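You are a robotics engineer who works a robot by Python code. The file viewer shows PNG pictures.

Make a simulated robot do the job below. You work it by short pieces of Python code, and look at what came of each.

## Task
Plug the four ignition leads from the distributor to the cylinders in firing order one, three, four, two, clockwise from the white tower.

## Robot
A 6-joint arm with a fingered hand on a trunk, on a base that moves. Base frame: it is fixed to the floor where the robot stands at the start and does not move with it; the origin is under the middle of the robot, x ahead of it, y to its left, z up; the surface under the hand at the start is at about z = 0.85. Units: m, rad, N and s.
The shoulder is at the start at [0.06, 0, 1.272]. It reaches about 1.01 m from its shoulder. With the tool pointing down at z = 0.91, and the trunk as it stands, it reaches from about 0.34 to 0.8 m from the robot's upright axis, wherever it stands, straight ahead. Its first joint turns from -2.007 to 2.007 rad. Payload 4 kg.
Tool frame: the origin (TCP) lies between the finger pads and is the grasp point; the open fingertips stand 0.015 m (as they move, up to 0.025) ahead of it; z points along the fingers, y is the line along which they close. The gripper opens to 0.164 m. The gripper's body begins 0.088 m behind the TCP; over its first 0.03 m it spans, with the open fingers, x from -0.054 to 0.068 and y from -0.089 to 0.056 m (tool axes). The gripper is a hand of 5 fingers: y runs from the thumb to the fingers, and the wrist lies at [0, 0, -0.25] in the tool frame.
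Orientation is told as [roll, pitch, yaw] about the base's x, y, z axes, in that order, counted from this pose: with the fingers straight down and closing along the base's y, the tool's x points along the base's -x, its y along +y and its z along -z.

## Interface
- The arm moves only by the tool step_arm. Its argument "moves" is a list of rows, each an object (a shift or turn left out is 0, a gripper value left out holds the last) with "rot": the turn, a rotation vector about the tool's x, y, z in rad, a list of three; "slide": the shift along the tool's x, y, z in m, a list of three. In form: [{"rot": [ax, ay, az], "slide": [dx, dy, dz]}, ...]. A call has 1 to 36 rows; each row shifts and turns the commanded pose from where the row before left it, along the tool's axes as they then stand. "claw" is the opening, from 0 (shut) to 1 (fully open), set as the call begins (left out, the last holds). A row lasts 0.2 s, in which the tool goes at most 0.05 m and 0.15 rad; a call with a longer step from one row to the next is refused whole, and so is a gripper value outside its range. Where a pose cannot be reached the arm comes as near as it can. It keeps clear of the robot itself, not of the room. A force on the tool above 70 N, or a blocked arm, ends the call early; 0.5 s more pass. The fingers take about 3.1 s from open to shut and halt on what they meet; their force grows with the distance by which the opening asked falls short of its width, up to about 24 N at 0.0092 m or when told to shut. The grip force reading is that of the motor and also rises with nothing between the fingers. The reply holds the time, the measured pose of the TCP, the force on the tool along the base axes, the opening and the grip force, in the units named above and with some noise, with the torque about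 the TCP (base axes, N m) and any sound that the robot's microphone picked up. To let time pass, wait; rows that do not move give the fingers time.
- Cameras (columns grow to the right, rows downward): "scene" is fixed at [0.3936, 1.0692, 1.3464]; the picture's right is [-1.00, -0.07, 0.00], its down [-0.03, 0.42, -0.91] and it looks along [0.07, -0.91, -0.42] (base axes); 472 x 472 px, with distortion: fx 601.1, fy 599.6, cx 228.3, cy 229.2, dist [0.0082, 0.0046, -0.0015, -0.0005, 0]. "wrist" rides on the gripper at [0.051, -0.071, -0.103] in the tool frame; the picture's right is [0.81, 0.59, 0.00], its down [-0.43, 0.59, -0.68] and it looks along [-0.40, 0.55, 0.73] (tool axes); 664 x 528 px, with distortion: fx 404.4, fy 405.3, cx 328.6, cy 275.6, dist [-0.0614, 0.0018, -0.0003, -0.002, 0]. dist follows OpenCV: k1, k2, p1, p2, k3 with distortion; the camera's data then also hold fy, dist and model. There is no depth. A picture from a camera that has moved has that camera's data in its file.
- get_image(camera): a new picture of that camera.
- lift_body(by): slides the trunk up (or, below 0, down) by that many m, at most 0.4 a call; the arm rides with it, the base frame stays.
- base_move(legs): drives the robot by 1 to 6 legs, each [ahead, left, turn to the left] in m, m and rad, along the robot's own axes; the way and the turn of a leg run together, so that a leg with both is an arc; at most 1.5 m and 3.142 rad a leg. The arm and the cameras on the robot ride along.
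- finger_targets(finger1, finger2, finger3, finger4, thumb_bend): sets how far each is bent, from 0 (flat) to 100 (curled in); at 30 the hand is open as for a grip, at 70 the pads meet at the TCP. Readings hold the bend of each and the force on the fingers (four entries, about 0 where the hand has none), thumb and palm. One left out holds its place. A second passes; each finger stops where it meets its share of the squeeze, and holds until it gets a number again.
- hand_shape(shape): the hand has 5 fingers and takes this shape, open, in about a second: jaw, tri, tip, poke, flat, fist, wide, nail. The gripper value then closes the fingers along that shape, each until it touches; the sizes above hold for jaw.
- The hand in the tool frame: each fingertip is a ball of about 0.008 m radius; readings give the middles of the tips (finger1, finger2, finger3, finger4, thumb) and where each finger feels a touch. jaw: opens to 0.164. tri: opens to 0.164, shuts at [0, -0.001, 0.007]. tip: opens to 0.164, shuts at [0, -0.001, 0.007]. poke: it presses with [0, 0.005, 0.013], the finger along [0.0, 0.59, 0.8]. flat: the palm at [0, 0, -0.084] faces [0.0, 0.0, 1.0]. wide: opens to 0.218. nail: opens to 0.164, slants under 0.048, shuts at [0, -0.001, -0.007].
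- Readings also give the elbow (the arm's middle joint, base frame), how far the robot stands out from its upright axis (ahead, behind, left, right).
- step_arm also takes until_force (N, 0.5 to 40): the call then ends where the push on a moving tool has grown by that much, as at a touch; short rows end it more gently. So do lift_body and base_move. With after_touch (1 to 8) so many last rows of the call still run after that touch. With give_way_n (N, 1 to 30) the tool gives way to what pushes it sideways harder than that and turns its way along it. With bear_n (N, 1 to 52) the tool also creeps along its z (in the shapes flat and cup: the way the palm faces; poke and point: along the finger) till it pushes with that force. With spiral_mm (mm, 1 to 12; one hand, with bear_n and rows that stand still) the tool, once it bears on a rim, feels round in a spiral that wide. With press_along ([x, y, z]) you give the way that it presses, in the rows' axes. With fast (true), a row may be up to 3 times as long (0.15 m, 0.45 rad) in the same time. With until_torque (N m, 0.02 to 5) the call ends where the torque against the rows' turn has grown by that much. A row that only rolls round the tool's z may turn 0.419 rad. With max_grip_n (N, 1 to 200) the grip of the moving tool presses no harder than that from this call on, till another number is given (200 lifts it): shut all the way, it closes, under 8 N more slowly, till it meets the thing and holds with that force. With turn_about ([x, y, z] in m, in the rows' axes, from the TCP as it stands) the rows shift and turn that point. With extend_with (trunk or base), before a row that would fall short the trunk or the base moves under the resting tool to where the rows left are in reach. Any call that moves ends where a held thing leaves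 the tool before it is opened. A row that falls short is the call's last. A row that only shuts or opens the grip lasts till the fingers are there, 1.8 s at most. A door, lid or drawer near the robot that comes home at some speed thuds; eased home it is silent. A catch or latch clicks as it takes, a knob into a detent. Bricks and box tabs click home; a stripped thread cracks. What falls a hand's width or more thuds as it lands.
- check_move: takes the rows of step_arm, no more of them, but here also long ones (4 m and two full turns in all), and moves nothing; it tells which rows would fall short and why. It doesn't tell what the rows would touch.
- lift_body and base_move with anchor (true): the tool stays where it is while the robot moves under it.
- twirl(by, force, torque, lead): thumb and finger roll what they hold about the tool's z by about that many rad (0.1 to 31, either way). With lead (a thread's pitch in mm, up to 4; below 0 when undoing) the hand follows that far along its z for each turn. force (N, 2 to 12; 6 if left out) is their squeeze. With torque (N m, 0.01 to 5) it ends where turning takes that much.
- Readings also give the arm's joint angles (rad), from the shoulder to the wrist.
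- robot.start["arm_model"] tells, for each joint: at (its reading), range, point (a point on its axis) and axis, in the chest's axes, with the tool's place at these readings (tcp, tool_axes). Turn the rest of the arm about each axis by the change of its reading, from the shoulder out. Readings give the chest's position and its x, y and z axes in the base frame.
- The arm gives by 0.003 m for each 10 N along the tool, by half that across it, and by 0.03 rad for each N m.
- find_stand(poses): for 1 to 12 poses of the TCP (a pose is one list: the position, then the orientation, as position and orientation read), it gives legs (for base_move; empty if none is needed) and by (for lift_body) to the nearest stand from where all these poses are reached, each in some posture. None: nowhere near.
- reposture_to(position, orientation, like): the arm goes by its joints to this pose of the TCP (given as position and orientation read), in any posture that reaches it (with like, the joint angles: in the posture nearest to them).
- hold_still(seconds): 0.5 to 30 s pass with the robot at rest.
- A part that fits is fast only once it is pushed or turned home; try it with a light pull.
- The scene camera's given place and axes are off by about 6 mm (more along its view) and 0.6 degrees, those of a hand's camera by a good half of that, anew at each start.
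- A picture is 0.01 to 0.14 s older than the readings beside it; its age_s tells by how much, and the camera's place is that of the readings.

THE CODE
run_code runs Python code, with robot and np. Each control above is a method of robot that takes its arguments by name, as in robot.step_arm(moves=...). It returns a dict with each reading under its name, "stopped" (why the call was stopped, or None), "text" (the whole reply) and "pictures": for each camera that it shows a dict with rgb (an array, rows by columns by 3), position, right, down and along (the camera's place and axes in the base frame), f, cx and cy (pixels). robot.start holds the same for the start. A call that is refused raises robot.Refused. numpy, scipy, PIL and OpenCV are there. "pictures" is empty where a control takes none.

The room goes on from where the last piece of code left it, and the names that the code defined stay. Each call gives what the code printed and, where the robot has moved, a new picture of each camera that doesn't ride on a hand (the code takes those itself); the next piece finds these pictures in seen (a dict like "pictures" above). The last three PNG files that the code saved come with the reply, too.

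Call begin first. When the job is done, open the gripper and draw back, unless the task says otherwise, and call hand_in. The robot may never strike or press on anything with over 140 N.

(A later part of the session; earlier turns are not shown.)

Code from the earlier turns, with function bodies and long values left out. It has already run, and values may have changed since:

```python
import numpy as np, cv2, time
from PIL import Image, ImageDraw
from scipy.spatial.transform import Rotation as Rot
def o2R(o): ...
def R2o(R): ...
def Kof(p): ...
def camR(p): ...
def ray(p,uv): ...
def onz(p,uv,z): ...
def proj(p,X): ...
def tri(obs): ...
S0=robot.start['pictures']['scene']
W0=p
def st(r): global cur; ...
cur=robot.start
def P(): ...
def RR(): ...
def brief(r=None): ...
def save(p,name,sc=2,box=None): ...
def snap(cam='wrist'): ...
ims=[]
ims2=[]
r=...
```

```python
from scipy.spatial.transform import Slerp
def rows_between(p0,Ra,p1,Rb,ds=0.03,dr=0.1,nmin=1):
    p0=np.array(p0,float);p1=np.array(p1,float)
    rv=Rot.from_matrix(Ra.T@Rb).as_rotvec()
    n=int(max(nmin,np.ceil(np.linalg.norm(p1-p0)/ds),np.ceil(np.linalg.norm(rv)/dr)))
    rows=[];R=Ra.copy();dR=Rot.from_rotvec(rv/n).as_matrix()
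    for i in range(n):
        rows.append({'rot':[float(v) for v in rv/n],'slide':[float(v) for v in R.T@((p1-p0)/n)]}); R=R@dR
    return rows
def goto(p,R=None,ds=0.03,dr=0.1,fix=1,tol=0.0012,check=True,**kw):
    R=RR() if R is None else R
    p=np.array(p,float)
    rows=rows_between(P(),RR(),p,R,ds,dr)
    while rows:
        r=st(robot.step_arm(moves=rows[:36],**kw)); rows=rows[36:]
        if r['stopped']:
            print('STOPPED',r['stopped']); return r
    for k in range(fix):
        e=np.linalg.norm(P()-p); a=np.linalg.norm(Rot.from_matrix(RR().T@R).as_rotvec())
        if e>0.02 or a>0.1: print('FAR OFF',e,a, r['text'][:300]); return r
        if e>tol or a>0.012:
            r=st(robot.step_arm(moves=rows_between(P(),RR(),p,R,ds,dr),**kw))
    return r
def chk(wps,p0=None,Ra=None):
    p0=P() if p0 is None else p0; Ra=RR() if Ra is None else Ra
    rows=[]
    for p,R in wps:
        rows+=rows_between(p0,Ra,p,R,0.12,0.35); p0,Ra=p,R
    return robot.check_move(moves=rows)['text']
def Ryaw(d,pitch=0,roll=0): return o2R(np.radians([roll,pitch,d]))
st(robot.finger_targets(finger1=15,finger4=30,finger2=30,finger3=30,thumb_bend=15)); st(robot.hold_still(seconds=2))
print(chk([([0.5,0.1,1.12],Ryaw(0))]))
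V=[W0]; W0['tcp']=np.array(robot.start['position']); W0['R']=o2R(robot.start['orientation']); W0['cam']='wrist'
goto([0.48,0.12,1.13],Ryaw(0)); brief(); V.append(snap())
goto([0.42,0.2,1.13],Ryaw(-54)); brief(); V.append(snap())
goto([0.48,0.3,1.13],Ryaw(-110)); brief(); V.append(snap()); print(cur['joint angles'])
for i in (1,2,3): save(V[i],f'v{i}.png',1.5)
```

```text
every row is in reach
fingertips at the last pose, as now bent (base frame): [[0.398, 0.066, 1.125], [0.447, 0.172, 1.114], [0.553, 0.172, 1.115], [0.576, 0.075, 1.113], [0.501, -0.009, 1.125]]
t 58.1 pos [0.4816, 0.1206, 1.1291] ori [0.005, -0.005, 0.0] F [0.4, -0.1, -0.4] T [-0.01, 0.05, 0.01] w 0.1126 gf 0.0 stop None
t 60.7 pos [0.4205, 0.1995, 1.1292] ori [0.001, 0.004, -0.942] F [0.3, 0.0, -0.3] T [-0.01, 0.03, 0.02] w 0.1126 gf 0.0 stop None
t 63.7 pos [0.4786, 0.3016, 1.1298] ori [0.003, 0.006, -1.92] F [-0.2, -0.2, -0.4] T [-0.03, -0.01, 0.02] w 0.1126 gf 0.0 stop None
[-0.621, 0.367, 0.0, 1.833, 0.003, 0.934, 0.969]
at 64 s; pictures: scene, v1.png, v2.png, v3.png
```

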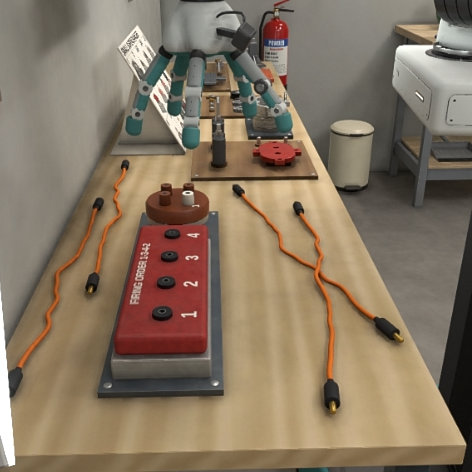

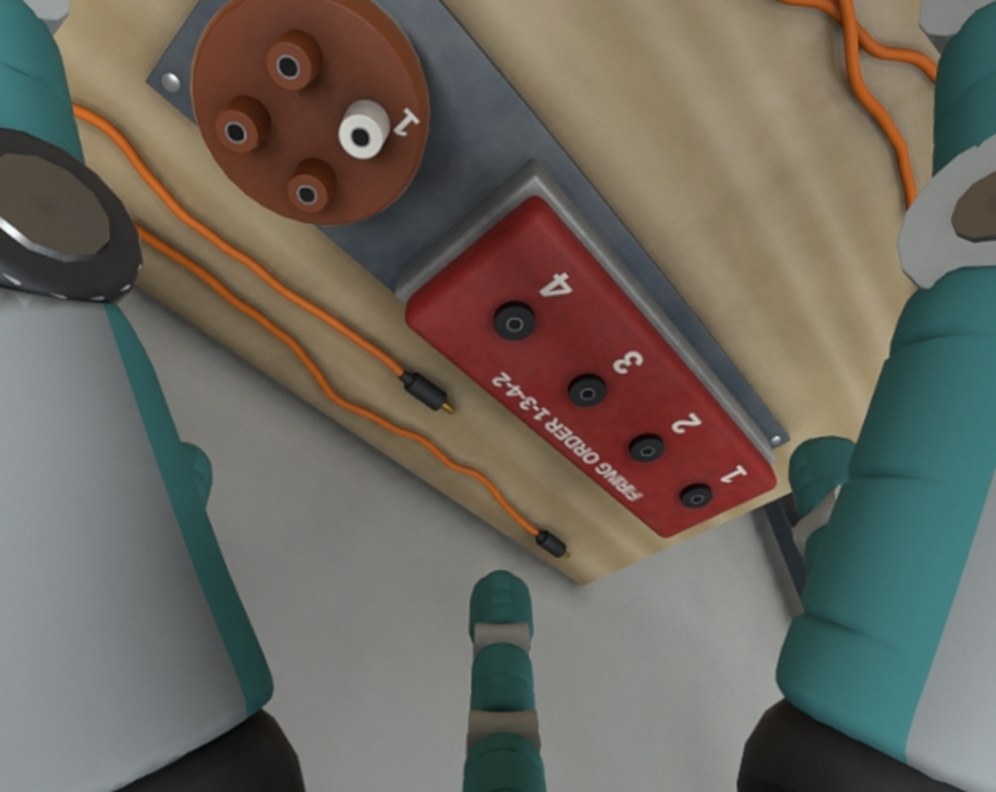

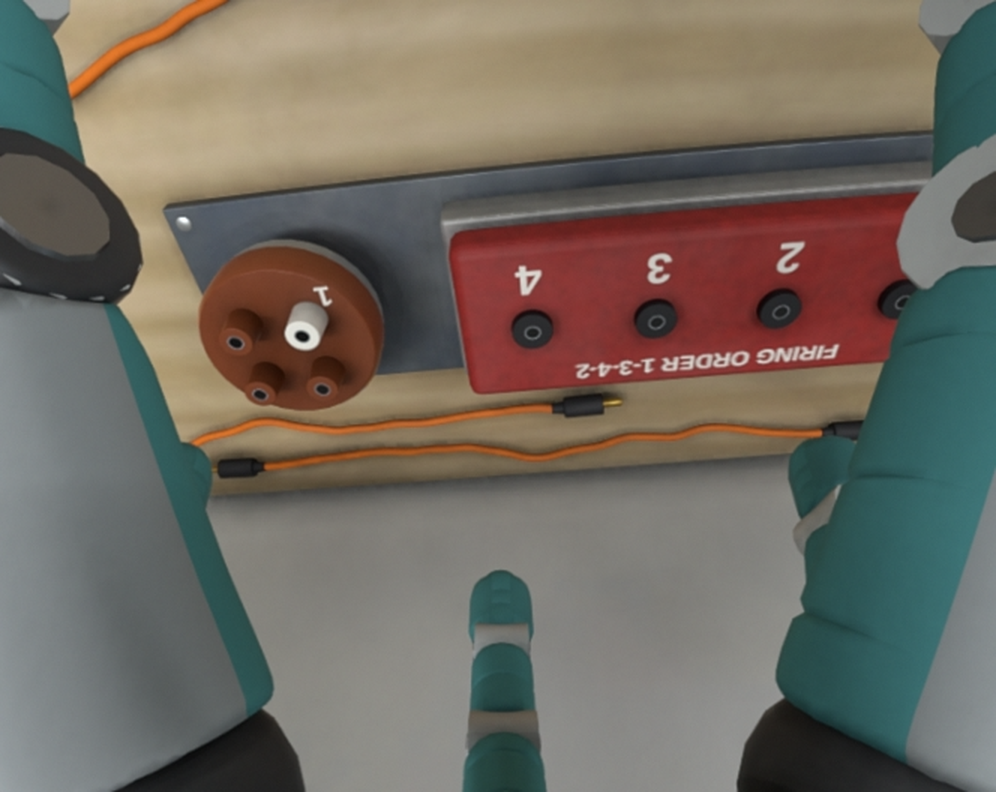

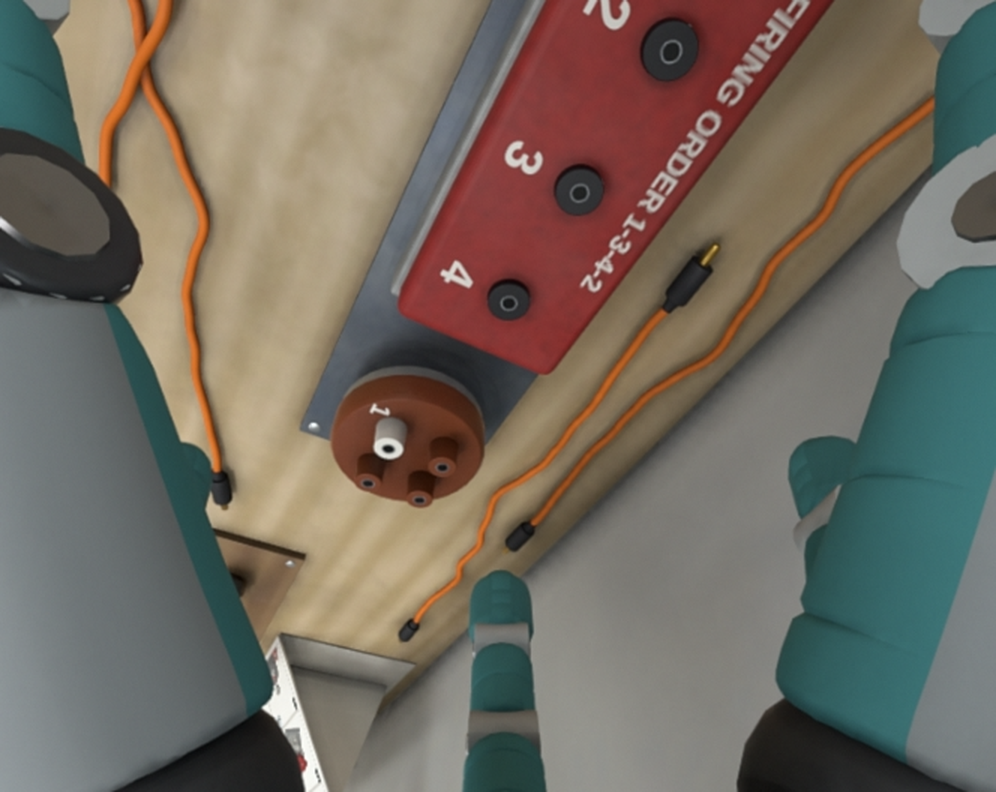

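```python
goto([0.52,0.16,1.10],Ryaw(-150)); brief(); V.append(snap())
goto([0.52,0.22,1.14],Ryaw(-205)); brief(); V.append(snap()); print(cur['joint angles'])
goto([0.48,0.3,1.14],Ryaw(-100))
goto([0.45,0.3,1.12],Ryaw(20)); brief(); V.append(snap()); print(cur['joint angles'])
for i in (4,5,6): save(V[i],f'v{i}.png',1.5)
```

```text
t 66.1 pos [0.5188, 0.1631, 1.0984] ori [0.01, 0.003, -2.621] F [0.3, 0.4, 0.2] T [-0.03, -0.03, 0.01] w 0.1125 gf 0.1 stop None
t 69.2 pos [0.5205, 0.2201, 1.1398] ori [-0.005, -0.003, 2.703] F [0.5, -0.2, 0.4] T [-0.01, 0.06, 0.01] w 0.1125 gf 0.1 stop None
[-0.44, 0.339, 0.0, 1.841, 0.009, 0.956, 2.445]
t 79.1 pos [0.4507, 0.2996, 1.1194] ori [0.003, -0.001, 0.353] F [-1.0, 0.4, 0.5] T [0.01, -0.01, 0.03] w 0.1125 gf 0.1 stop None
[-0.651, 0.321, 0.0, 1.925, 0.003, 0.89, -1.274]
at 79 s; pictures: scene, v4.png, v5.png, v6.png
```

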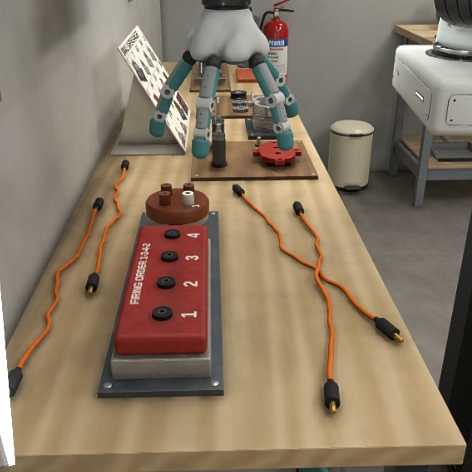

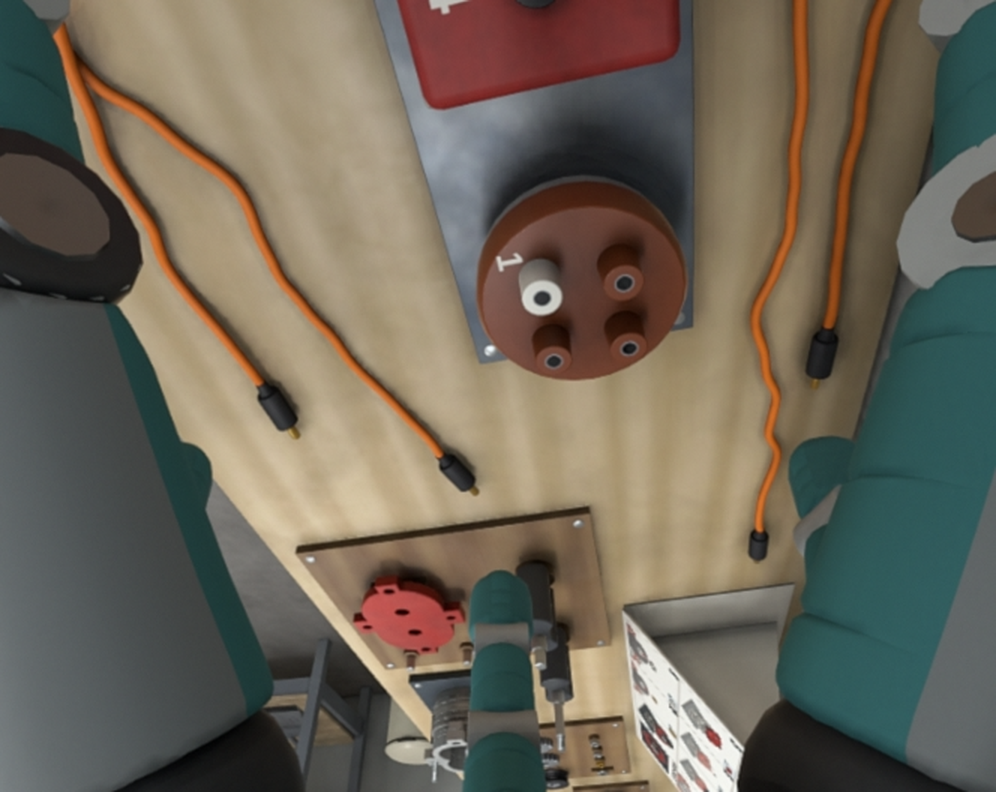

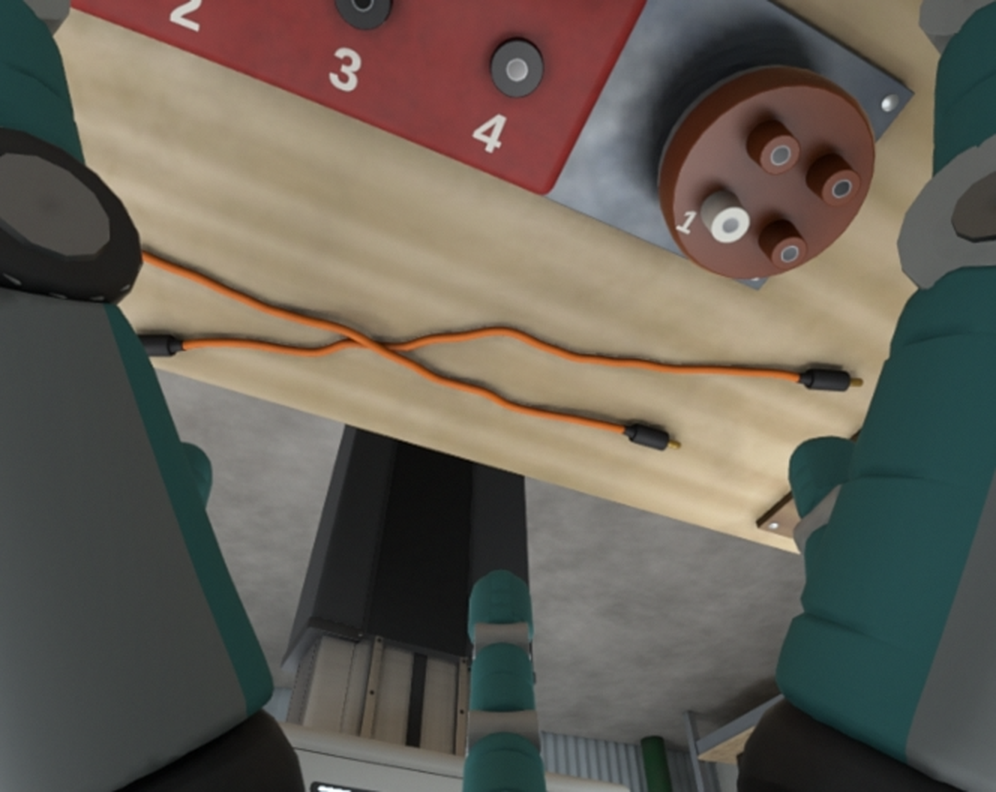

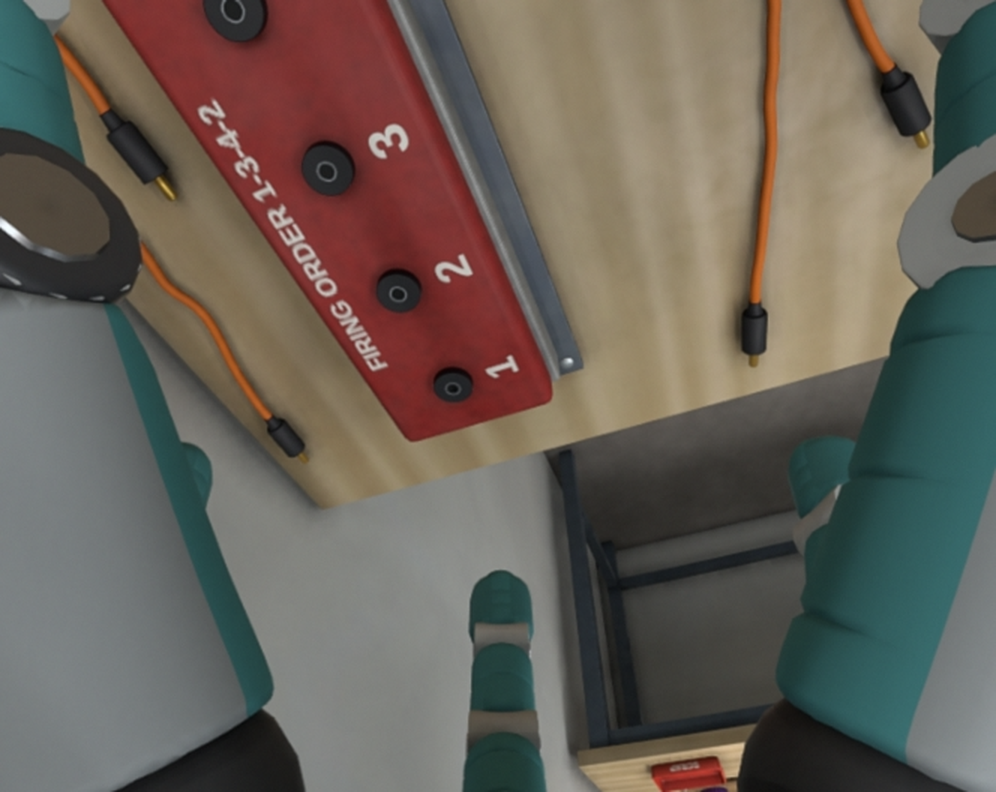

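```python
from scipy.optimize import least_squares
def sc(d,s): return {k:(np.array(v,float)+.5)/s-.5 for k,v in d.items()}
OBS=[(S0,sc({'TW':(564,579),'TB':(499,555),'TC':(566,554),'TA':(494,580),'c4':(516,697),'c3':(508,763),'c2':(498,842),'c1':(486,933),'s1':(640,640),'s2':(432,644),'s3':(646,1150),'s4':(322,1156),'b1':(942,522),'b2':(590,526),
  'Cl_t':(271,876),'Al_t':(997,1235),'Bl_t':(1204,1020)},3)),
(V[0],sc({'TW':(772,367),'TB':(648,361),'TC':(716,306),'TA':(704,417),'c4':(879,533),'c3':(941,600),'c2':(994,657),'c1':(1040,706),'s1':(720,108),'s2':(533,283),'Dr_t':(291,297),'Dr_b':(372,361),'Cl_b':(722,571),'Dl_b':(836,741)},2)),
(V[1],sc({'TW':(360,136),'TB':(235,132),'TC':(288,66),'TA':(306,194),'c4':(514,323),'c3':(587,393),'c2':(647,451),'c1':(697,498),'s2':(171,82),'s3':(776,440),'Cl_t':(453,410),'Cl_b':(404,376),'Dl_b':(538,535)},1.5)),
(V[2],sc({'TW':(302,336),'TB':(260,394),'TC':(235,342),'TA':(322,389),'c4':(533,331),'c3':(656,322),'c2':(781,312),'s1':(184,222),'Cl_t':(621,402),'Cl_b':(553,408),'Dr_b':(263,466),'Dl_b':(823,433)},1.5)),
(V[3],sc({'TW':(388,448),'TB':(419,499),'TC':(368,483),'TA':(442,467),'c4':(508,302),'c3':(579,192),'c2':(671,51),'s1':(314,427),'b2':(290,563),'Cl_t':(716,246),'Cl_b':(668,309),'Dr_b':(531,524),'Cr_b':(414,620),'Br_b':(218,472),'Br_t':(225,508)},1.5)),
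(V[4],sc({'TW':(542,298),'TB':(629,348),'TC':(554,361),'TA':(624,283),'s1':(490,350),'b1':(310,560),'b2':(577,523),'Ar_t':(296,436),'Ar_b':(262,385),'Br_t':(476,493),'Br_b':(443,455),'Dr_t':(815,386),'Dr_b':(830,329),'Cr_b':(759,531)},1.5)),
(V[5],sc({'TW':(730,225),'TB':(842,187),'TC':(790,253),'TA':(780,155),'c4':(517,69),'s2':(889,102),'b1':(774,525),'Ar_t':(679,444),'Ar_b':(625,429),'Br_t':(861,382),'Br_b':(799,377),'Bl_b':(184,345)},1.5)),
(V[6],sc({'c4':(234,10),'c3':(326,172),'c2':(398,294),'c1':(453,387),'s3':(568,363),'Cl_t':(173,197),'Cl_b':(107,113),'Dl_t':(306,460),'Dl_b':(270,420),'Al_t':(753,364),'Al_b':(756,303),'Bl_t':(923,145),'Bl_b':(888,68)},1.5))]
def corr(p,w,s_,dp=None):
    q=dict(p)
    Rc=camR(p); c=w if p.get('cam')=='wrist' else s_
    pos=np.array(p['position'])+Rc@c[:3]; Rn=Rc@Rot.from_rotvec(c[3:]).as_matrix()
    if dp is not None:
        dR=Rot.from_rotvec(dp[3:]).as_matrix(); piv=p['tcp']
        pos=piv+dR@(pos-piv)+dp[:3]; Rn=dR@Rn
    q['position']=pos;q['right'],q['down'],q['along']=Rn.T
    return q
def BA(OBS):
    names=sorted({k for p,d in OBS for k in d if sum(k in dd for _,dd in OBS)>=2})
    X0=np.array([tri([(p,d[k]) for p,d in OBS if k in d])[0] for k in names])
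    n=len(OBS)
    def f(x,rep=False):
        w,s_=x[:6],x[6:12];dps=x[12:12+6*n].reshape(n,6);X=x[12+6*n:].reshape(-1,3)
        res=[w[:3]/0.004,w[3:]/0.007,s_[:3]/0.008,s_[3:]/0.012,(dps/np.array([.0004]*3+[.001]*3)).ravel()]
        for (p,d),dp in zip(OBS,dps):
            q=corr(p,w,s_,dp if p.get('cam')=='wrist' else None)
            ks=[k for k in d if k in names]
            e=proj(q,X[[names.index(k) for k in ks]])-np.array([d[k] for k in ks])
            res.append((e/np.array([[1.0 if '_' in k else 0.4] for k in ks])).ravel())
            if rep: print(np.round(np.sqrt((e**2).sum(1)),1))
        return np.concatenate(res)
    o=least_squares(f,np.r_[np.zeros(12+6*n),X0.ravel()],x_scale=0.001,loss='soft_l1')
    f(o.x,True)
    sd=np.sqrt(np.diag(np.linalg.inv(o.jac.T@o.jac)))
    print('w',o.x[:6],sd[:6]);print('s',o.x[6:12],sd[6:12])
    return o.x[:6],o.x[6:12],dict(zip(names,o.x[12+6*n:].reshape(-1,3)))
CW,CS,PT=BA(OBS)
for k,v in PT.items(): print(k,v)
```

```text
[0.1 0.2 0.1 0.1 0.4 0.2 0.3 0.2 0.2 3.2 0.  0.3 0.1 0.2 0.3 0.2]
[0.2 0.3 0.1 0.1 0.3 0.2 0.3 0.2 0.2 0.3 0.  0.4 0.6 0.5]
[0.2 0.2 0.4 0.2 0.2 0.2 0.2 0.2 0.1 0.1 0.7 0.9 0.8]
[0.3 0.1 0.2 0.1 0.4 0.3 0.3 0.4 0.6 0.6 0.6 0.3]
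[0.  0.4 0.3 0.1 0.5 0.4 0.2 0.7 0.  0.3 1.8 0.6 0.  0.7 0.1]
[0.2 0.2 0.1 0.1 0.3 0.1 0.1 0.3 0.3 0.3 0.7 0.  2.3 0. ]
[0.3 0.5 0.2 0.4 0.2 0.4 0.3 0.3 0.3 0.1 0.2 0.2]
[0.2 0.7 0.2 0.3 0.1 0.2 0.8 0.1 0.3 0.1 0.1]
w [-0.0028 -0.002  -0.0032 -0.0026  0.0023  0.003 ] [0.0006 0.003  0.0033 0.0017 0.0017 0.0017]
s [ 0.0052  0.0006  0.0031 -0.0174 -0.0029  0.0028] [0.0026 0.0044 0.0044 0.0025 0.0025 0.0038]
Al_t [0.312  0.5374 0.8646]
Ar_b [ 0.3292 -0.016   0.8613]
Ar_t [ 0.3327 -0.0775  0.8539]
Bl_b [0.2337 0.3451 0.8589]
Bl_t [0.2095 0.3936 0.8638]
Br_b [ 0.4493 -0.1038  0.8648]
Br_t [ 0.4703 -0.1584  0.8614]
Cl_b [0.6638 0.2474 0.8653]
Cl_t [0.658  0.3022 0.8633]
Cr_b [ 0.7437 -0.2737  0.8455]
Dl_b [0.6956 0.4881 0.8643]
Dr_b [ 0.7351 -0.0109  0.8632]
Dr_t [ 0.7398 -0.0639  0.8636]
TA [0.5764 0.0893 0.9413]
TB [0.5808 0.0483 0.9409]
TC [0.5398 0.0441 0.941 ]
TW [0.5354 0.0851 0.9411]
b1 [ 0.2916 -0.2433  0.8604]
b2 [ 0.5577 -0.2094  0.864 ]
c1 [0.5191 0.4448 0.9296]
c2 [0.5273 0.3708 0.9295]
c3 [0.5349 0.2959 0.9294]
c4 [0.5423 0.2214 0.9287]
s1 [ 0.5001 -0.0036  0.8626]
s2 [0.6286 0.0096 0.8627]
s3 [0.4486 0.4981 0.8641]
at 79 s; pictures: none, as the robot has not moved
```

```python
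AM=robot.start['arm_model']; JI=[0,1,3,4,5,6]
def FK(q,chest=None):
    R=np.eye(3);t=np.zeros(3);pts=[]
    for i in JI:
        a=np.array(AM['axis'][i]);a/=np.linalg.norm(a);p_=np.array(AM['point'][i])
        pts.append(R@p_+t)
        Ri=Rot.from_rotvec(a*(q[i]-AM['at'][i])).as_matrix()
        t=t+R@(p_-Ri@p_);R=R@Ri
    pos=R@np.array(AM['tcp'])+t; Rt=R@np.array(AM['tool_axes']).T
    cp,cR=chest or (np.array(cur['chest position']),np.array(cur['chest axes']).T)
    return cp+cR@pos,cR@Rt,[cp+cR@x for x in pts]
print(FK(cur['joint angles'])[0],P())
RNG=np.array(AM['range'])
def IK(p,R,q0=None,chest=None):
    q0=np.array(cur['joint angles'] if q0 is None else q0,float)
    def f(x):
        q=np.zeros(7);q[JI]=x;a,b,_=FK(q,chest)
        return np.r_[a-p,0.2*Rot.from_matrix(b@R.T).as_rotvec()]
    o=least_squares(f,np.clip(q0[JI],RNG[JI,0]+1e-3,RNG[JI,1]-1e-3),bounds=(RNG[JI,0],RNG[JI,1]))
    q=np.zeros(7);q[JI]=o.x;return q,np.linalg.norm(o.fun)
ES=np.array([0.5878,-0.809,0]);EL=np.array([0.809,0.5878,0]);EZ=np.array([0,0,1.])
Z=np.array([0,0,1.])
def Rh(az,tilt,roll=0):
    # tool z leans by tilt (deg) from straight down toward azimuth az; ES side is the upper side for tilt>0
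    d=np.array([np.cos(np.radians(az)),np.sin(np.radians(az)),0]);t=np.radians(tilt)
    z=-Z*np.cos(t)+d*np.sin(t); s=d*np.cos(t)+Z*np.sin(t); l=np.cross(z,s)
    R=np.array([s,l,z]).T@np.array([ES,EL,EZ])
    u,_,vt=np.linalg.svd(R);R=u@vt
    return Rot.from_rotvec(d*np.radians(roll)).as_matrix()@R
for bx,by,bz in [(0,0,1.27),(-0.15,0.15,1.27),(-0.15,0.15,1.1),(-0.25,0.2,1.2)]:
    ch=(np.array([bx,by,bz]),np.eye(3)); print('chest',ch[0])
    for n,p_,R in [('pickAr',[0.33,-0.045,0.87],Rh(-90,40)),('pickAl',[0.31,0.51,0.87],Rh(90,40)),('pickBr',[0.46,-0.13,0.87],Rh(-70,40)),('pick fwd',[0.38,0.2,0.87],Rh(0,40)),('insTB',[0.58,0.048,0.96],Rh(180,-50)),('insc1',[0.52,0.445,0.95],Rh(180,-50))]:
        sols=[]
        for q4 in (0,1.5,-1.5):
          for q7 in (-2,0,2):
            q,e=IK(np.array(p_),R,[0,0.5,0,1.8,q4,0.5,q7],ch)
            if e<1e-3 and not any(np.abs(q-s_).max()<0.05 for s_ in sols): sols.append(q)
        print(n,[np.round(s_,2).tolist() for s_ in sols])
```

```text
[0.4484 0.2984 1.1209] [0.4507 0.2996 1.1194]
chest [0.   0.   1.27]
pickAr [[-0.41, 0.87, 0.0, 2.37, -1.28, 0.67, -0.49], [-0.41, 0.87, 0.0, 2.37, 1.87, -0.67, 2.65]]
pickAl [[-0.95, 0.94, 0.0, 1.99, 2.32, 0.54, -0.38]]
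pickBr [[-0.06, 0.88, 0.0, 2.23, -1.83, 0.69, -0.67], [-0.06, 0.88, 0.0, 2.23, 1.32, -0.69, 2.47]]
pick fwd [[-0.9, 0.88, 0.0, 2.46, -2.39, 0.83, -0.42], [-0.9, 0.88, 0.0, 2.46, 0.75, -0.83, 2.72]]
insTB [[-0.15, 0.69, 0.0, 2.35, 0.16, -0.77, -0.65]]
insc1 [[-1.03, 0.92, 0.0, 1.76, 1.47, -0.72, -1.26], [-1.03, 0.92, 0.0, 1.76, -1.67, 0.72, 1.89]]
chest [-0.15  0.15  1.27]
pickAr [[0.08, 0.93, 0.0, 2.02, -1.42, 0.71, -0.93], [0.08, 0.93, 0.0, 2.02, 1.72, -0.71, 2.21]]
pickAl [[-0.46, 0.95, 0.0, 1.94, 1.72, 0.62, -0.23], [-0.46, 0.95, 0.0, 1.94, -1.42, -0.62, 2.91]]
pickBr [[0.25, 1.03, 0.0, 1.72, -1.65, 0.56, -1.26], [0.25, 1.03, 0.0, 1.72, 1.49, -0.56, 1.88]]
pick fwd [[-0.16, 0.87, 0.0, 2.32, 0.15, -0.75, 2.52]]
insTB [[0.21, 0.85, 0.0, 1.87, -0.36, -0.47, -0.44], [0.21, 0.85, 0.0, 1.87, 2.79, 0.47, 2.7]]
insc1 [[-0.61, 0.91, 0.0, 1.78, 1.0, -0.55, -1.13], [-0.61, 0.91, 0.0, 1.78, -2.14, 0.55, 2.01]]
chest [-0.15  0.15  1.1 ]
pickAr [[0.08, 0.47, 0.0, 2.17, -1.1, 0.8, -1.36], [0.08, 0.47, 0.0, 2.17, 2.04, -0.8, 1.78]]
pickAl [[-0.46, 0.52, 0.0, 2.09, 1.32, 0.64, 0.26], [-0.46, 0.52, 0.0, 2.09, -1.82, -0.64, -2.88]]
pickBr [[0.25, 0.63, 0.0, 1.87, -1.27, 0.59, -1.72], [0.25, 0.63, 0.0, 1.87, 1.88, -0.59, 1.42]]
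pick fwd [[-0.16, 0.29, 0.0, 2.5, -2.84, 0.35, -0.79], [-0.16, 0.29, 0.0, 2.5, 0.31, -0.35, 2.35]]
insTB [[0.21, 0.47, 0.0, 1.95, -0.86, -0.21, 0.08]]
insc1 [[-0.61, 0.54, 0.0, 1.87, 1.5, -0.46, -1.69], [-0.61, 0.54, 0.0, 1.87, -1.64, 0.46, 1.45]]
chest [-0.25  0.2   1.2 ]
pickAr [[0.16, 0.88, 0.0, 1.75, -1.15, 0.77, -1.39], [0.16, 0.88, 0.0, 1.75, 1.99, -0.77, 1.75]]
pickAl [[-0.29, 0.87, 0.0, 1.77, 1.25, 0.71, 0.16], [-0.29, 0.87, 0.0, 1.77, -1.89, -0.71, -2.98]]
pickBr [[0.29, 1.06, 0.0, 1.36, -1.17, 0.59, -1.87], [0.29, 1.06, 0.0, 1.36, 1.97, -0.59, 1.27]]
pick fwd [[-0.0, 0.72, 0.0, 2.14, 0.0, -0.42, 2.51]]
insTB [[0.26, 0.89, 0.0, 1.52, 2.11, 0.23, -2.91], [0.26, 0.89, 0.0, 1.52, -1.03, -0.23, 0.23]]
insc1 [[-0.44, 0.86, 0.0, 1.61, 1.17, -0.36, -1.48], [-0.44, 0.86, 0.0, 1.61, -1.97, 0.36, 1.66]]
at 79 s; pictures: none, as the robot has not moved
```

```python
def jpath(p,R,q_end=None,step=0.08):
    q0=np.array(cur['joint angles']); q1,e=IK(np.array(p,float),R,q_end if q_end is not None else q0)
    assert e<1e-3,(e,q1)
    n=int(np.ceil(np.abs(q1-q0).max()/step))+1
    return q1,[FK(q0+(q1-q0)*t)[:2] for t in np.linspace(0,1,n+1)]
def follow(wps,**kw):
    rows=[];p0,Ra=P(),RR()
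    for p,R in wps:
        rows+=rows_between(p0,Ra,p,R,0.03,0.1);p0,Ra=np.array(p),R
    while rows:
        r=st(robot.step_arm(moves=rows[:36],**kw));rows=rows[36:]
        if r['stopped']: print('STOPPED',r['stopped']);return r
    return r
def gotoj(p,R,q_end=None,straight=True):
    # orientation follows a joint-space path (safe through the wrist singularity), position a straight line
    q1,w=jpath(p,R,q_end); p=np.array(p,float);p0=P();n=len(w)-1
    wps=[(p0+(p-p0)*i/n if straight else w[i][0],w[i][1]) for i in range(1,n)]+[(p,R)]
    r=follow(wps)
    if not r['stopped']:
        if np.linalg.norm(P()-p)>0.02: print('FAR OFF',r['text'][:300])
        elif np.linalg.norm(P()-p)>0.0012: r=goto(p,R,fix=0)
    return r
def pq(): print('q',cur['joint angles'])
R=Rh(90,40); print(IK(np.array([0.42,0.36,1.05]),R))
gotoj([0.42,0.36,1.05],R);brief();pq(); V.append(snap())
gotoj([0.54,0.15,1.06],Rh(90,35));brief();pq(); V.append(snap())
R=Rh(140,-35); print(IK(np.array([0.5,0.2,1.06]),R,[0,0.5,0,1.8,0,-0.5,-1]))
for i in (7,8): save(V[i],f'v{i}.png',1.5)
```

```text
(array([-0.5019,  0.4256,  0.    ,  2.209 ,  1.3935,  0.6104,  0.2089]), np.float64(6.669957405748065e-13))
t 88.5 pos [0.4211, 0.3596, 1.0507] ori [-0.602, 0.387, -2.632] F [0.3, 0.5, 0.3] T [-0.03, 0.0, -0.01] w 0.1125 gf 0.0 stop None
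q [-0.501, 0.424, 0.0, 2.213, 1.398, 0.616, 0.201]
t 92.6 pos [0.5401, 0.1498, 1.0583] ori [-0.515, 0.345, -2.607] F [0.1, 0.0, -0.7] T [0.03, 0.0, 0.0] w 0.1125 gf 0.0 stop None
q [-0.014, 0.497, 0.0, 1.995, 0.867, 0.852, 0.302]
(array([-0.7242,  0.4262,  0.    ,  2.1207,  2.1708, -0.7582, -1.5647]), np.float64(1.0562451012370086e-08))
at 93 s; pictures: scene, v7.png, v8.png
```

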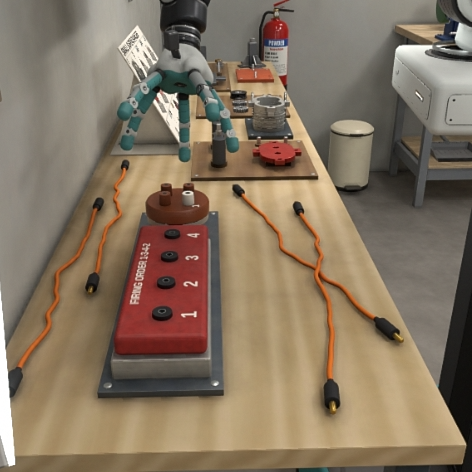

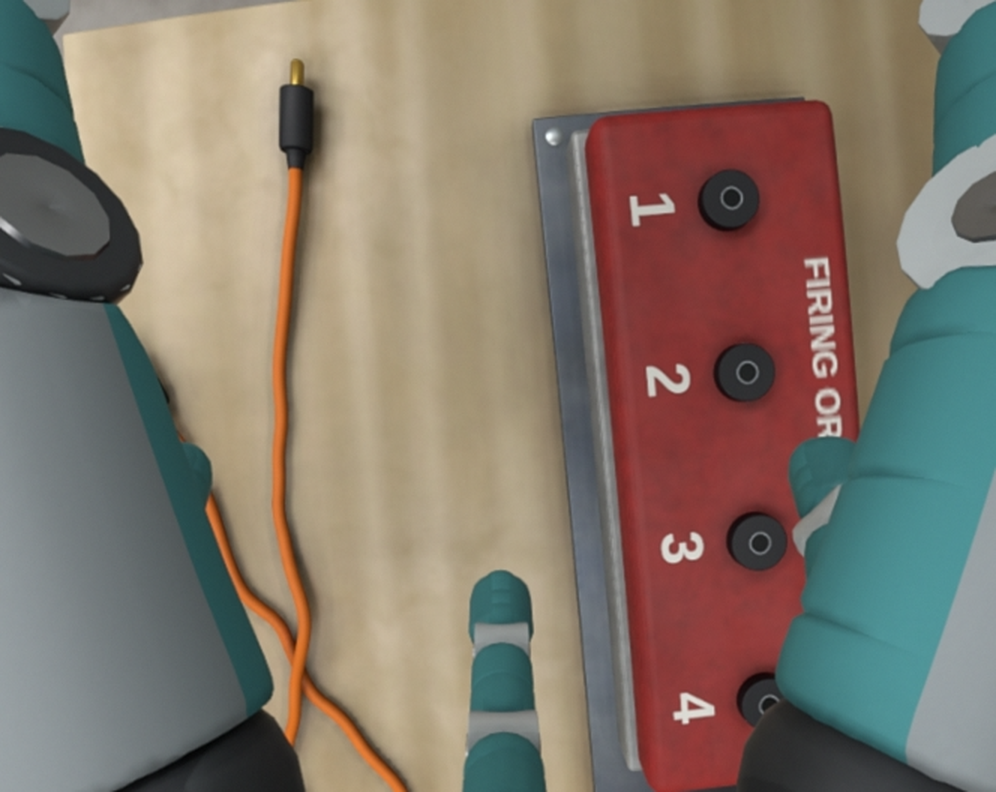

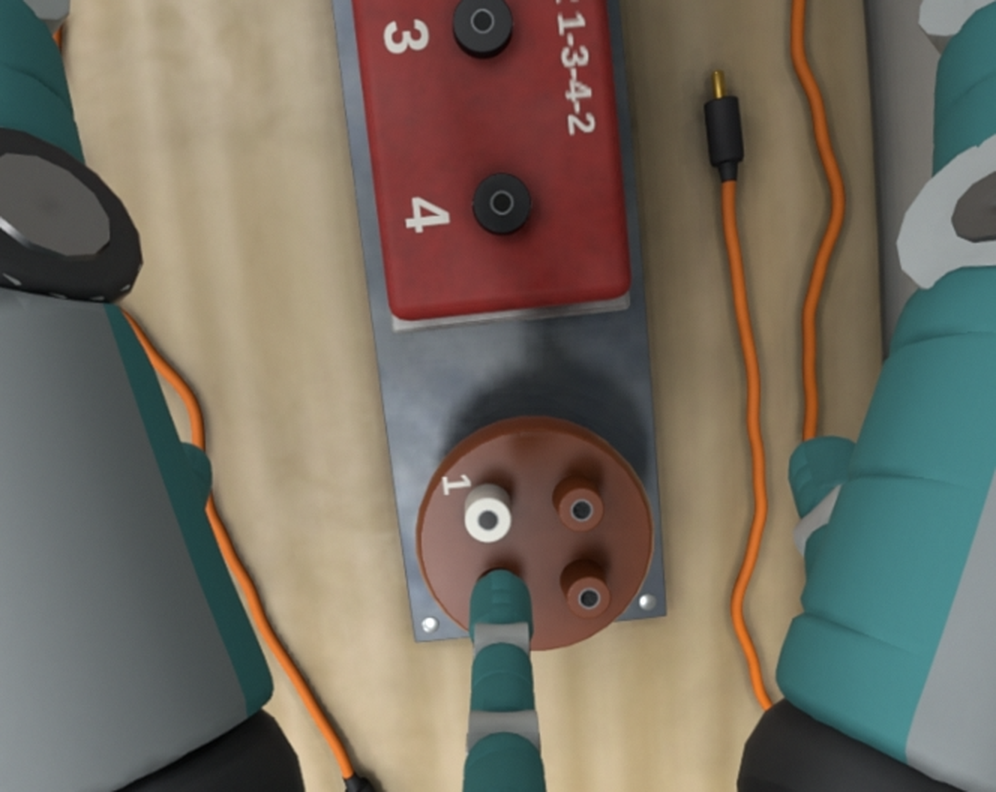

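```python
OBS.append((V[7],sc({'c1':(731,197),'c2':(747,372),'c3':(760,542),'s3':(554,136),'Al_t':(297,60),'Al_b':(295,168)},1.5)))
OBS.append((V[8],sc({'c3':(482,20),'c4':(502,202),'TW':(487,520),'TA':(581,510),'TB':(589,598),'s1':(430,624),'s2':(647,602),'Cl_t':(718,71),'Cl_b':(729,180)},1.5)))
CW,CS,PT=BA(OBS)
for k,v in PT.items(): print(k,v)
q=corr(V[7],CW,CS)
def px(u,v,s=1.5): return (np.array([u,v],float)+.5)/s-.5
pp=[onz(q,px(*a),PT['Al_t'][2]) for a in [(297,60),(297,87),(296,148),(295,168),(279,115),(314,115),(290,75),(304,75),(281,250),(296,250)]]
print([round(np.linalg.norm(pp[i]-pp[j])*1000,1) for i,j in [(0,1),(1,2),(2,3),(4,5),(6,7),(8,9)]])
gotoj([0.45,0.15,1.15],Rh(150,0));brief();pq()
st(robot.base_move(legs=[[-0.15,0.15,0]]));brief();print(cur['text'])
```

```text
[0.  0.3 0.1 0.1 0.4 0.1 0.2 0.2 0.2 3.3 0.2 0.2 0.1 0.2 0.8 0.1]
[0.1 0.4 0.1 0.1 0.3 0.4 0.2 0.2 0.2 0.4 0.1 0.4 1.2 0.5]
[0.2 0.2 0.5 0.2 0.2 0.3 0.3 0.2 0.1 0.2 0.9 1.4 0.8]
[0.3 0.1 0.2 0.1 0.4 0.5 0.3 0.4 0.2 0.6 0.5 0.5]
[0.1 0.3 0.3 0.  0.5 0.4 0.2 0.7 0.1 0.3 1.2 0.7 0.1 0.7 0.1]
[0.3 0.2 0.2 0.1 0.5 0.1 0.1 0.2 0.2 0.3 0.8 0.1 1.9 0.1]
[0.3 0.4 0.2 0.3 0.1 0.2 0.2 0.3 0.3 0.2 0.2 0.1]
[0.3 0.6 0.1 0.8 0.3 0.6 0.7 0.2 1.1 0.3 0.1 0. ]
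[0.3 0.4 0.1 0.4 0.7 0.2]
[0.4 0.2 0.2 0.1 0.1 0.4 0.4 1.2 1.1]
w [-0.0024 -0.0049 -0.0003 -0.0038  0.001   0.0027] [0.0005 0.0006 0.0007 0.0014 0.0013 0.0014]
s [ 0.0041  0.005   0.0058 -0.0161 -0.0018  0.0034] [0.0023 0.0024 0.0039 0.0023 0.0022 0.0036]
Al_b [0.3111 0.4804 0.8619]
Al_t [0.3124 0.5382 0.8618]
Ar_b [ 0.3297 -0.0152  0.8593]
Ar_t [ 0.333  -0.0767  0.8518]
Bl_b [0.2351 0.3446 0.8569]
Bl_t [0.2103 0.3935 0.8601]
Br_b [ 0.4492 -0.1034  0.862 ]
Br_t [ 0.4701 -0.1579  0.8587]
Cl_b [0.6648 0.2472 0.861 ]
Cl_t [0.658  0.3022 0.8604]
Cr_b [ 0.7414 -0.2697  0.845 ]
Dl_b [0.6957 0.4876 0.8612]
Dr_b [ 0.7348 -0.0108  0.8602]
Dr_t [ 0.7393 -0.0637  0.8606]
TA [0.5763 0.0893 0.938 ]
TB [0.5806 0.0484 0.9376]
TC [0.5396 0.0442 0.9377]
TW [0.5353 0.0851 0.9378]
b1 [ 0.2914 -0.2431  0.8576]
b2 [ 0.5573 -0.2086  0.8615]
c1 [0.5195 0.4453 0.926 ]
c2 [0.5273 0.3705 0.926 ]
c3 [0.5348 0.2959 0.9261]
c4 [0.5424 0.2214 0.9253]
s1 [ 0.5001 -0.0035  0.8594]
s2 [0.6281 0.0096 0.86  ]
s3 [0.4492 0.4976 0.8606]
[np.float64(14.7), np.float64(32.9), np.float64(10.7), np.float64(18.9), np.float64(7.6), np.float64(8.1)]
t 97.2 pos [0.4488, 0.1495, 1.149] ori [-0.003, -0.004, -1.467] F [0.2, -0.6, 0.5] T [-0.01, 0.02, -0.02] w 0.1125 gf 0.0 stop None
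q [-0.365, 0.103, 0.0, 2.136, -0.002, 0.908, 0.262]
t 99.5 pos [0.3002, 0.3014, 1.1485] ori [-0.004, -0.004, -1.461] F [-1.1, 0.0, 0.4] T [-0.04, 0.01, 0.03] w 0.1125 gf 0.0 stop None
clock: 99.5
position: [0.3002, 0.3014, 1.1485]
orientation: [-0.004, -0.004, -1.461]
ft_force: [-1.1, 0.0, 0.4]
torque: [-0.04, 0.01, 0.03]
gripper_width: 0.1125
grasp_force: 0.0
shape: fingers
bend: [15.0, 30.0, 30.0, 30.0, 6.0]
finger forces: [0.0, 0.1, 0.0, 0.1, 0.0, 0.0]
fingertips: [[0.1035, -0.0331, -0.004], [0.053, 0.0729, 0.0071], [-0.0542, 0.0726, 0.0067], [-0.0865, -0.0279, 0.0057], [0.0005, -0.1088, -0.0043]]
joint angles: [-0.365, 0.103, 0.0, 2.136, -0.003, 0.908, 0.264]
elbow: [-0.0227, 0.1779, 1.6193]
trunk travel left (down, up): [-0.8, 0.19]
robot x, y, heading: [-0.1471, 0.151, 0.008]
stands out: [0.539, 0.308, 0.308, 0.308]
chest position: [-0.1491, 0.1517, 1.2715]
chest axes: [[1.0, 0.0056, -0.0007], [-0.0056, 1.0, -0.0015], [0.0007, 0.0015, 1.0]]
at 100 s; pictures: scene
```

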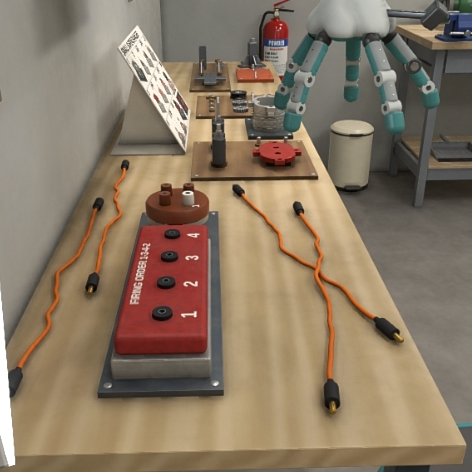

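```python
def wsnap():
    return corr(snap('wrist'),CW,CS)
def ssnap():
    return corr(snap('scene'),CW,CS)
def fing(wait=1.0,**kw):
    r=st(robot.finger_targets(**kw))
    if wait: r=st(robot.hold_still(seconds=wait))
    return r
def fstat():
    t=np.array(cur['fingertips']); print('bend',cur['bend'],'ff',cur['finger forces'],'tips(s,l,z)mm',np.round(t@np.array([ES,EL,EZ]).T*1000,1).tolist())
GP=ES*(-0.0056)+EZ*0.007
def tcp_for(pt,R,g=None): return np.array(pt)-R@(GP if g is None else g)
def mark(p,pts,name,scale=2,box=None,col=(0,255,0)):
    im=Image.fromarray(p['rgb']); o=np.zeros(2)
    if box is not None: im=im.crop(tuple(int(b) for b in box)); o=np.array([int(box[0]),int(box[1])],float)
    im=im.resize((int(im.width*scale),int(im.height*scale)),Image.LANCZOS);d=ImageDraw.Draw(im)
    if len(pts):
      for uv in proj(p,pts):
        u,v=(uv-o+.5)*scale-.5; d.ellipse([u-2,v-2,u+2,v+2],fill=col)
    if name: im.save(name)
    return im
fing(finger1=20,thumb_bend=20,finger2=50,finger4=50,finger3=100,wait=2.5)
fing(finger2=61,finger4=61); fstat()
tip=PT['Al_t'].copy(); a=PT['Al_t']-PT['Al_b']; a[2]=0; a/=np.linalg.norm(a); az=np.degrees(np.arctan2(a[1],a[0])); print(az)
G=tip-a*0.037; G[2]=0.861
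R=Rh(az,35)
gotoj(tcp_for(G+[0,0,0.15],R),R,[-0.46,0.95,0,1.94,1.72,0.62,-0.23]); brief(); pq()
goto(tcp_for(G+[0,0,0.04],R),R); brief()
w=wsnap(); mark(w,[tip,G,PT['Al_b']]+[P()+RR()@np.array(t) for t in cur['fingertips']],'w.png',1.5)
```

```text
bend [20.0, 61.0, 100.0, 61.0, 30.0] ff [0.0, 0.0, 0.0, 0.0, 0.1, 0.0] tips(s,l,z)mm [[83.1, 60.5, 0.0], [-8.4, 25.7, 7.5], [20.5, -0.4, -47.1], [-8.9, -25.4, 7.0], [87.3, -63.7, -3.3]]
88.6928015272909
t 109.7 pos [0.3098, 0.5013, 1.0204] ori [-0.518, 0.342, -2.624] F [0.3, 0.6, 1.0] T [0.01, -0.02, 0.02] w 0.1094 gf 0.0 stop None
q [-0.471, 0.527, 0.0, 2.094, 1.251, 0.567, 0.33]
t 111.6 pos [0.3092, 0.5019, 0.9089] ori [-0.516, 0.349, -2.63] F [-0.1, -0.5, -0.1] T [0.03, -0.01, 0.01] w 0.1094 gf 0.0 stop None
at 112 s; pictures: scene, w.png
```

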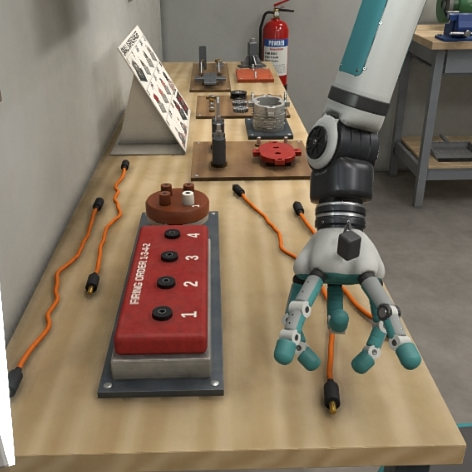

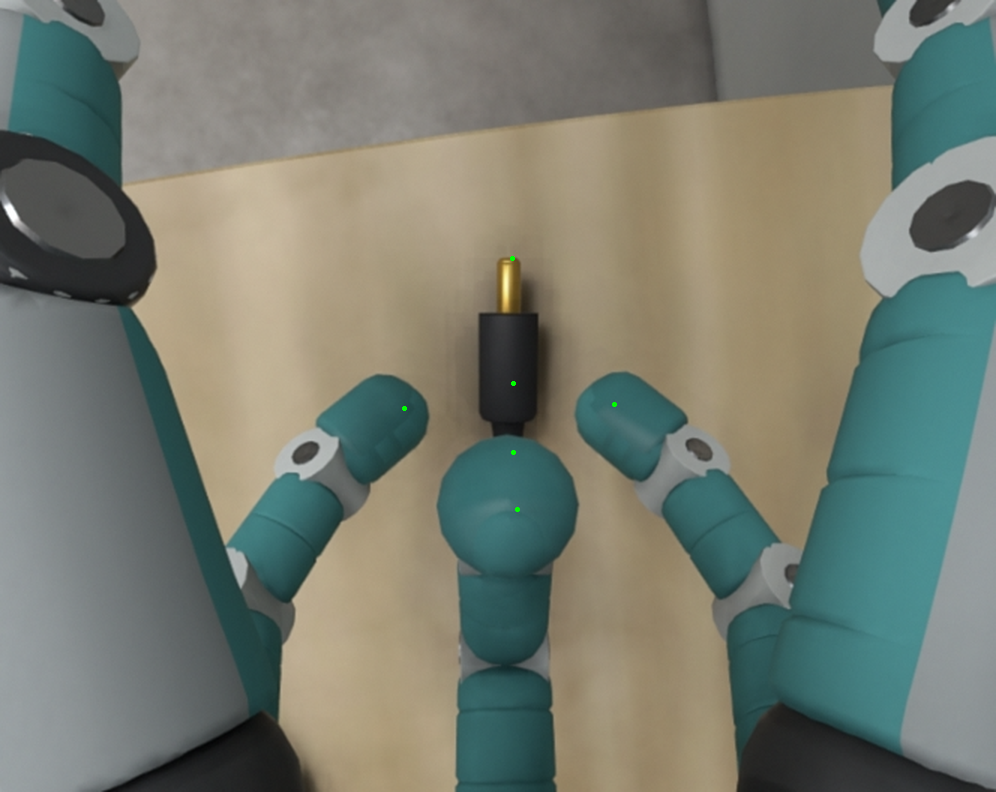

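```python
CW0=CW.copy(); CW=CW+np.array([0.0013,0,0,0,0,0])
def rel(d,n=1,**kw):
    d=np.array(d,float); s=RR().T@d/n
    return st(robot.step_arm(moves=[{'slide':[float(v) for v in s]}]*n,**kw))
def gpt(): 
    t=np.array(cur['fingertips']); return P()+RR()@((t[1]+t[3])/2)
goto(tcp_for(G+[0,0,0.012],R),R); brief()
w=wsnap(); mark(w,[tip,G,PT['Al_b']]+[P()+RR()@np.array(t) for t in cur['fingertips']],'w0.png',3,(230,120,440,360))
rel([0,0,-0.016],8,until_force=3); brief(); fstat(); print(gpt()); print(cur['text'])
w=wsnap(); mark(w,[tip,G,PT['Al_b']]+[P()+RR()@np.array(t) for t in cur['fingertips']],'w.png',3,(230,120,440,360))
```

```text
t 112.7 pos [0.313, 0.5003, 0.8811] ori [-0.518, 0.348, -2.622] F [-0.2, 0.0, 0.6] T [0.0, -0.01, -0.02] w 0.1094 gf 0.1 stop None
t 114.7 pos [0.3128, 0.4992, 0.8697] ori [-0.518, 0.346, -2.622] F [0.9, -0.7, 0.9] T [0.03, -0.03, 0.01] w 0.1094 gf 0.6 stop stopped in row 7: the force on the tool changed by as much as was asked; the commanded pose now lies on the row's line, as far along as the tool got
bend [20.0, 61.0, 100.0, 61.0, 30.0] ff [0.0, 0.7, 0.0, 0.6, 0.1, 0.0] tips(s,l,z)mm [[83.1, 60.5, 0.0], [-8.1, 25.1, 6.3], [20.5, -0.4, -47.1], [-7.5, -24.7, 6.8], [87.3, -63.7, -3.3]]
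[0.3129 0.4966 0.8599]
clock: 114.7
position: [0.3128, 0.4992, 0.8697]
orientation: [-0.518, 0.346, -2.622]
ft_force: [0.9, -0.7, 0.9]
torque: [0.03, -0.03, 0.01]
gripper_width: 0.1094
grasp_force: 0.6
shape: fingers
bend: [20.0, 61.0, 100.0, 61.0, 30.0]
finger forces: [0.0, 0.7, 0.0, 0.6, 0.1, 0.0]
fingertips: [[0.0978, -0.0317, 0.0], [0.0155, 0.0213, 0.0063], [0.0117, -0.0168, -0.0471], [-0.0244, -0.0085, 0.0068], [-0.0002, -0.1081, -0.0033]]
touch: [-, [0.0111, 0.0229, 0.0154], -, [-0.0245, -0.0027, 0.0163], -]
joint angles: [-0.469, 0.916, 0.0, 1.963, 1.674, 0.536, -0.169]
elbow: [0.1834, 0.2875, 1.4559]
joints allow a turn about the tool's z of: [3.142, -2.793]
trunk travel left (down, up): [-0.8, 0.19]
robot x, y, heading: [-0.1471, 0.151, 0.008]
stands out: [0.538, 0.308, 0.431, 0.308]
chest position: [-0.1468, 0.1524, 1.2724]
chest axes: [[1.0, 0.0055, -0.0015], [-0.0055, 1.0, -0.0019], [0.0015, 0.0019, 1.0]]
stopped in row 7: the force on the tool changed by as much as was asked; the commanded pose now lies on the row's line, as far along as the tool got
at 115 s; pictures: scene, w0.png, w.png
```

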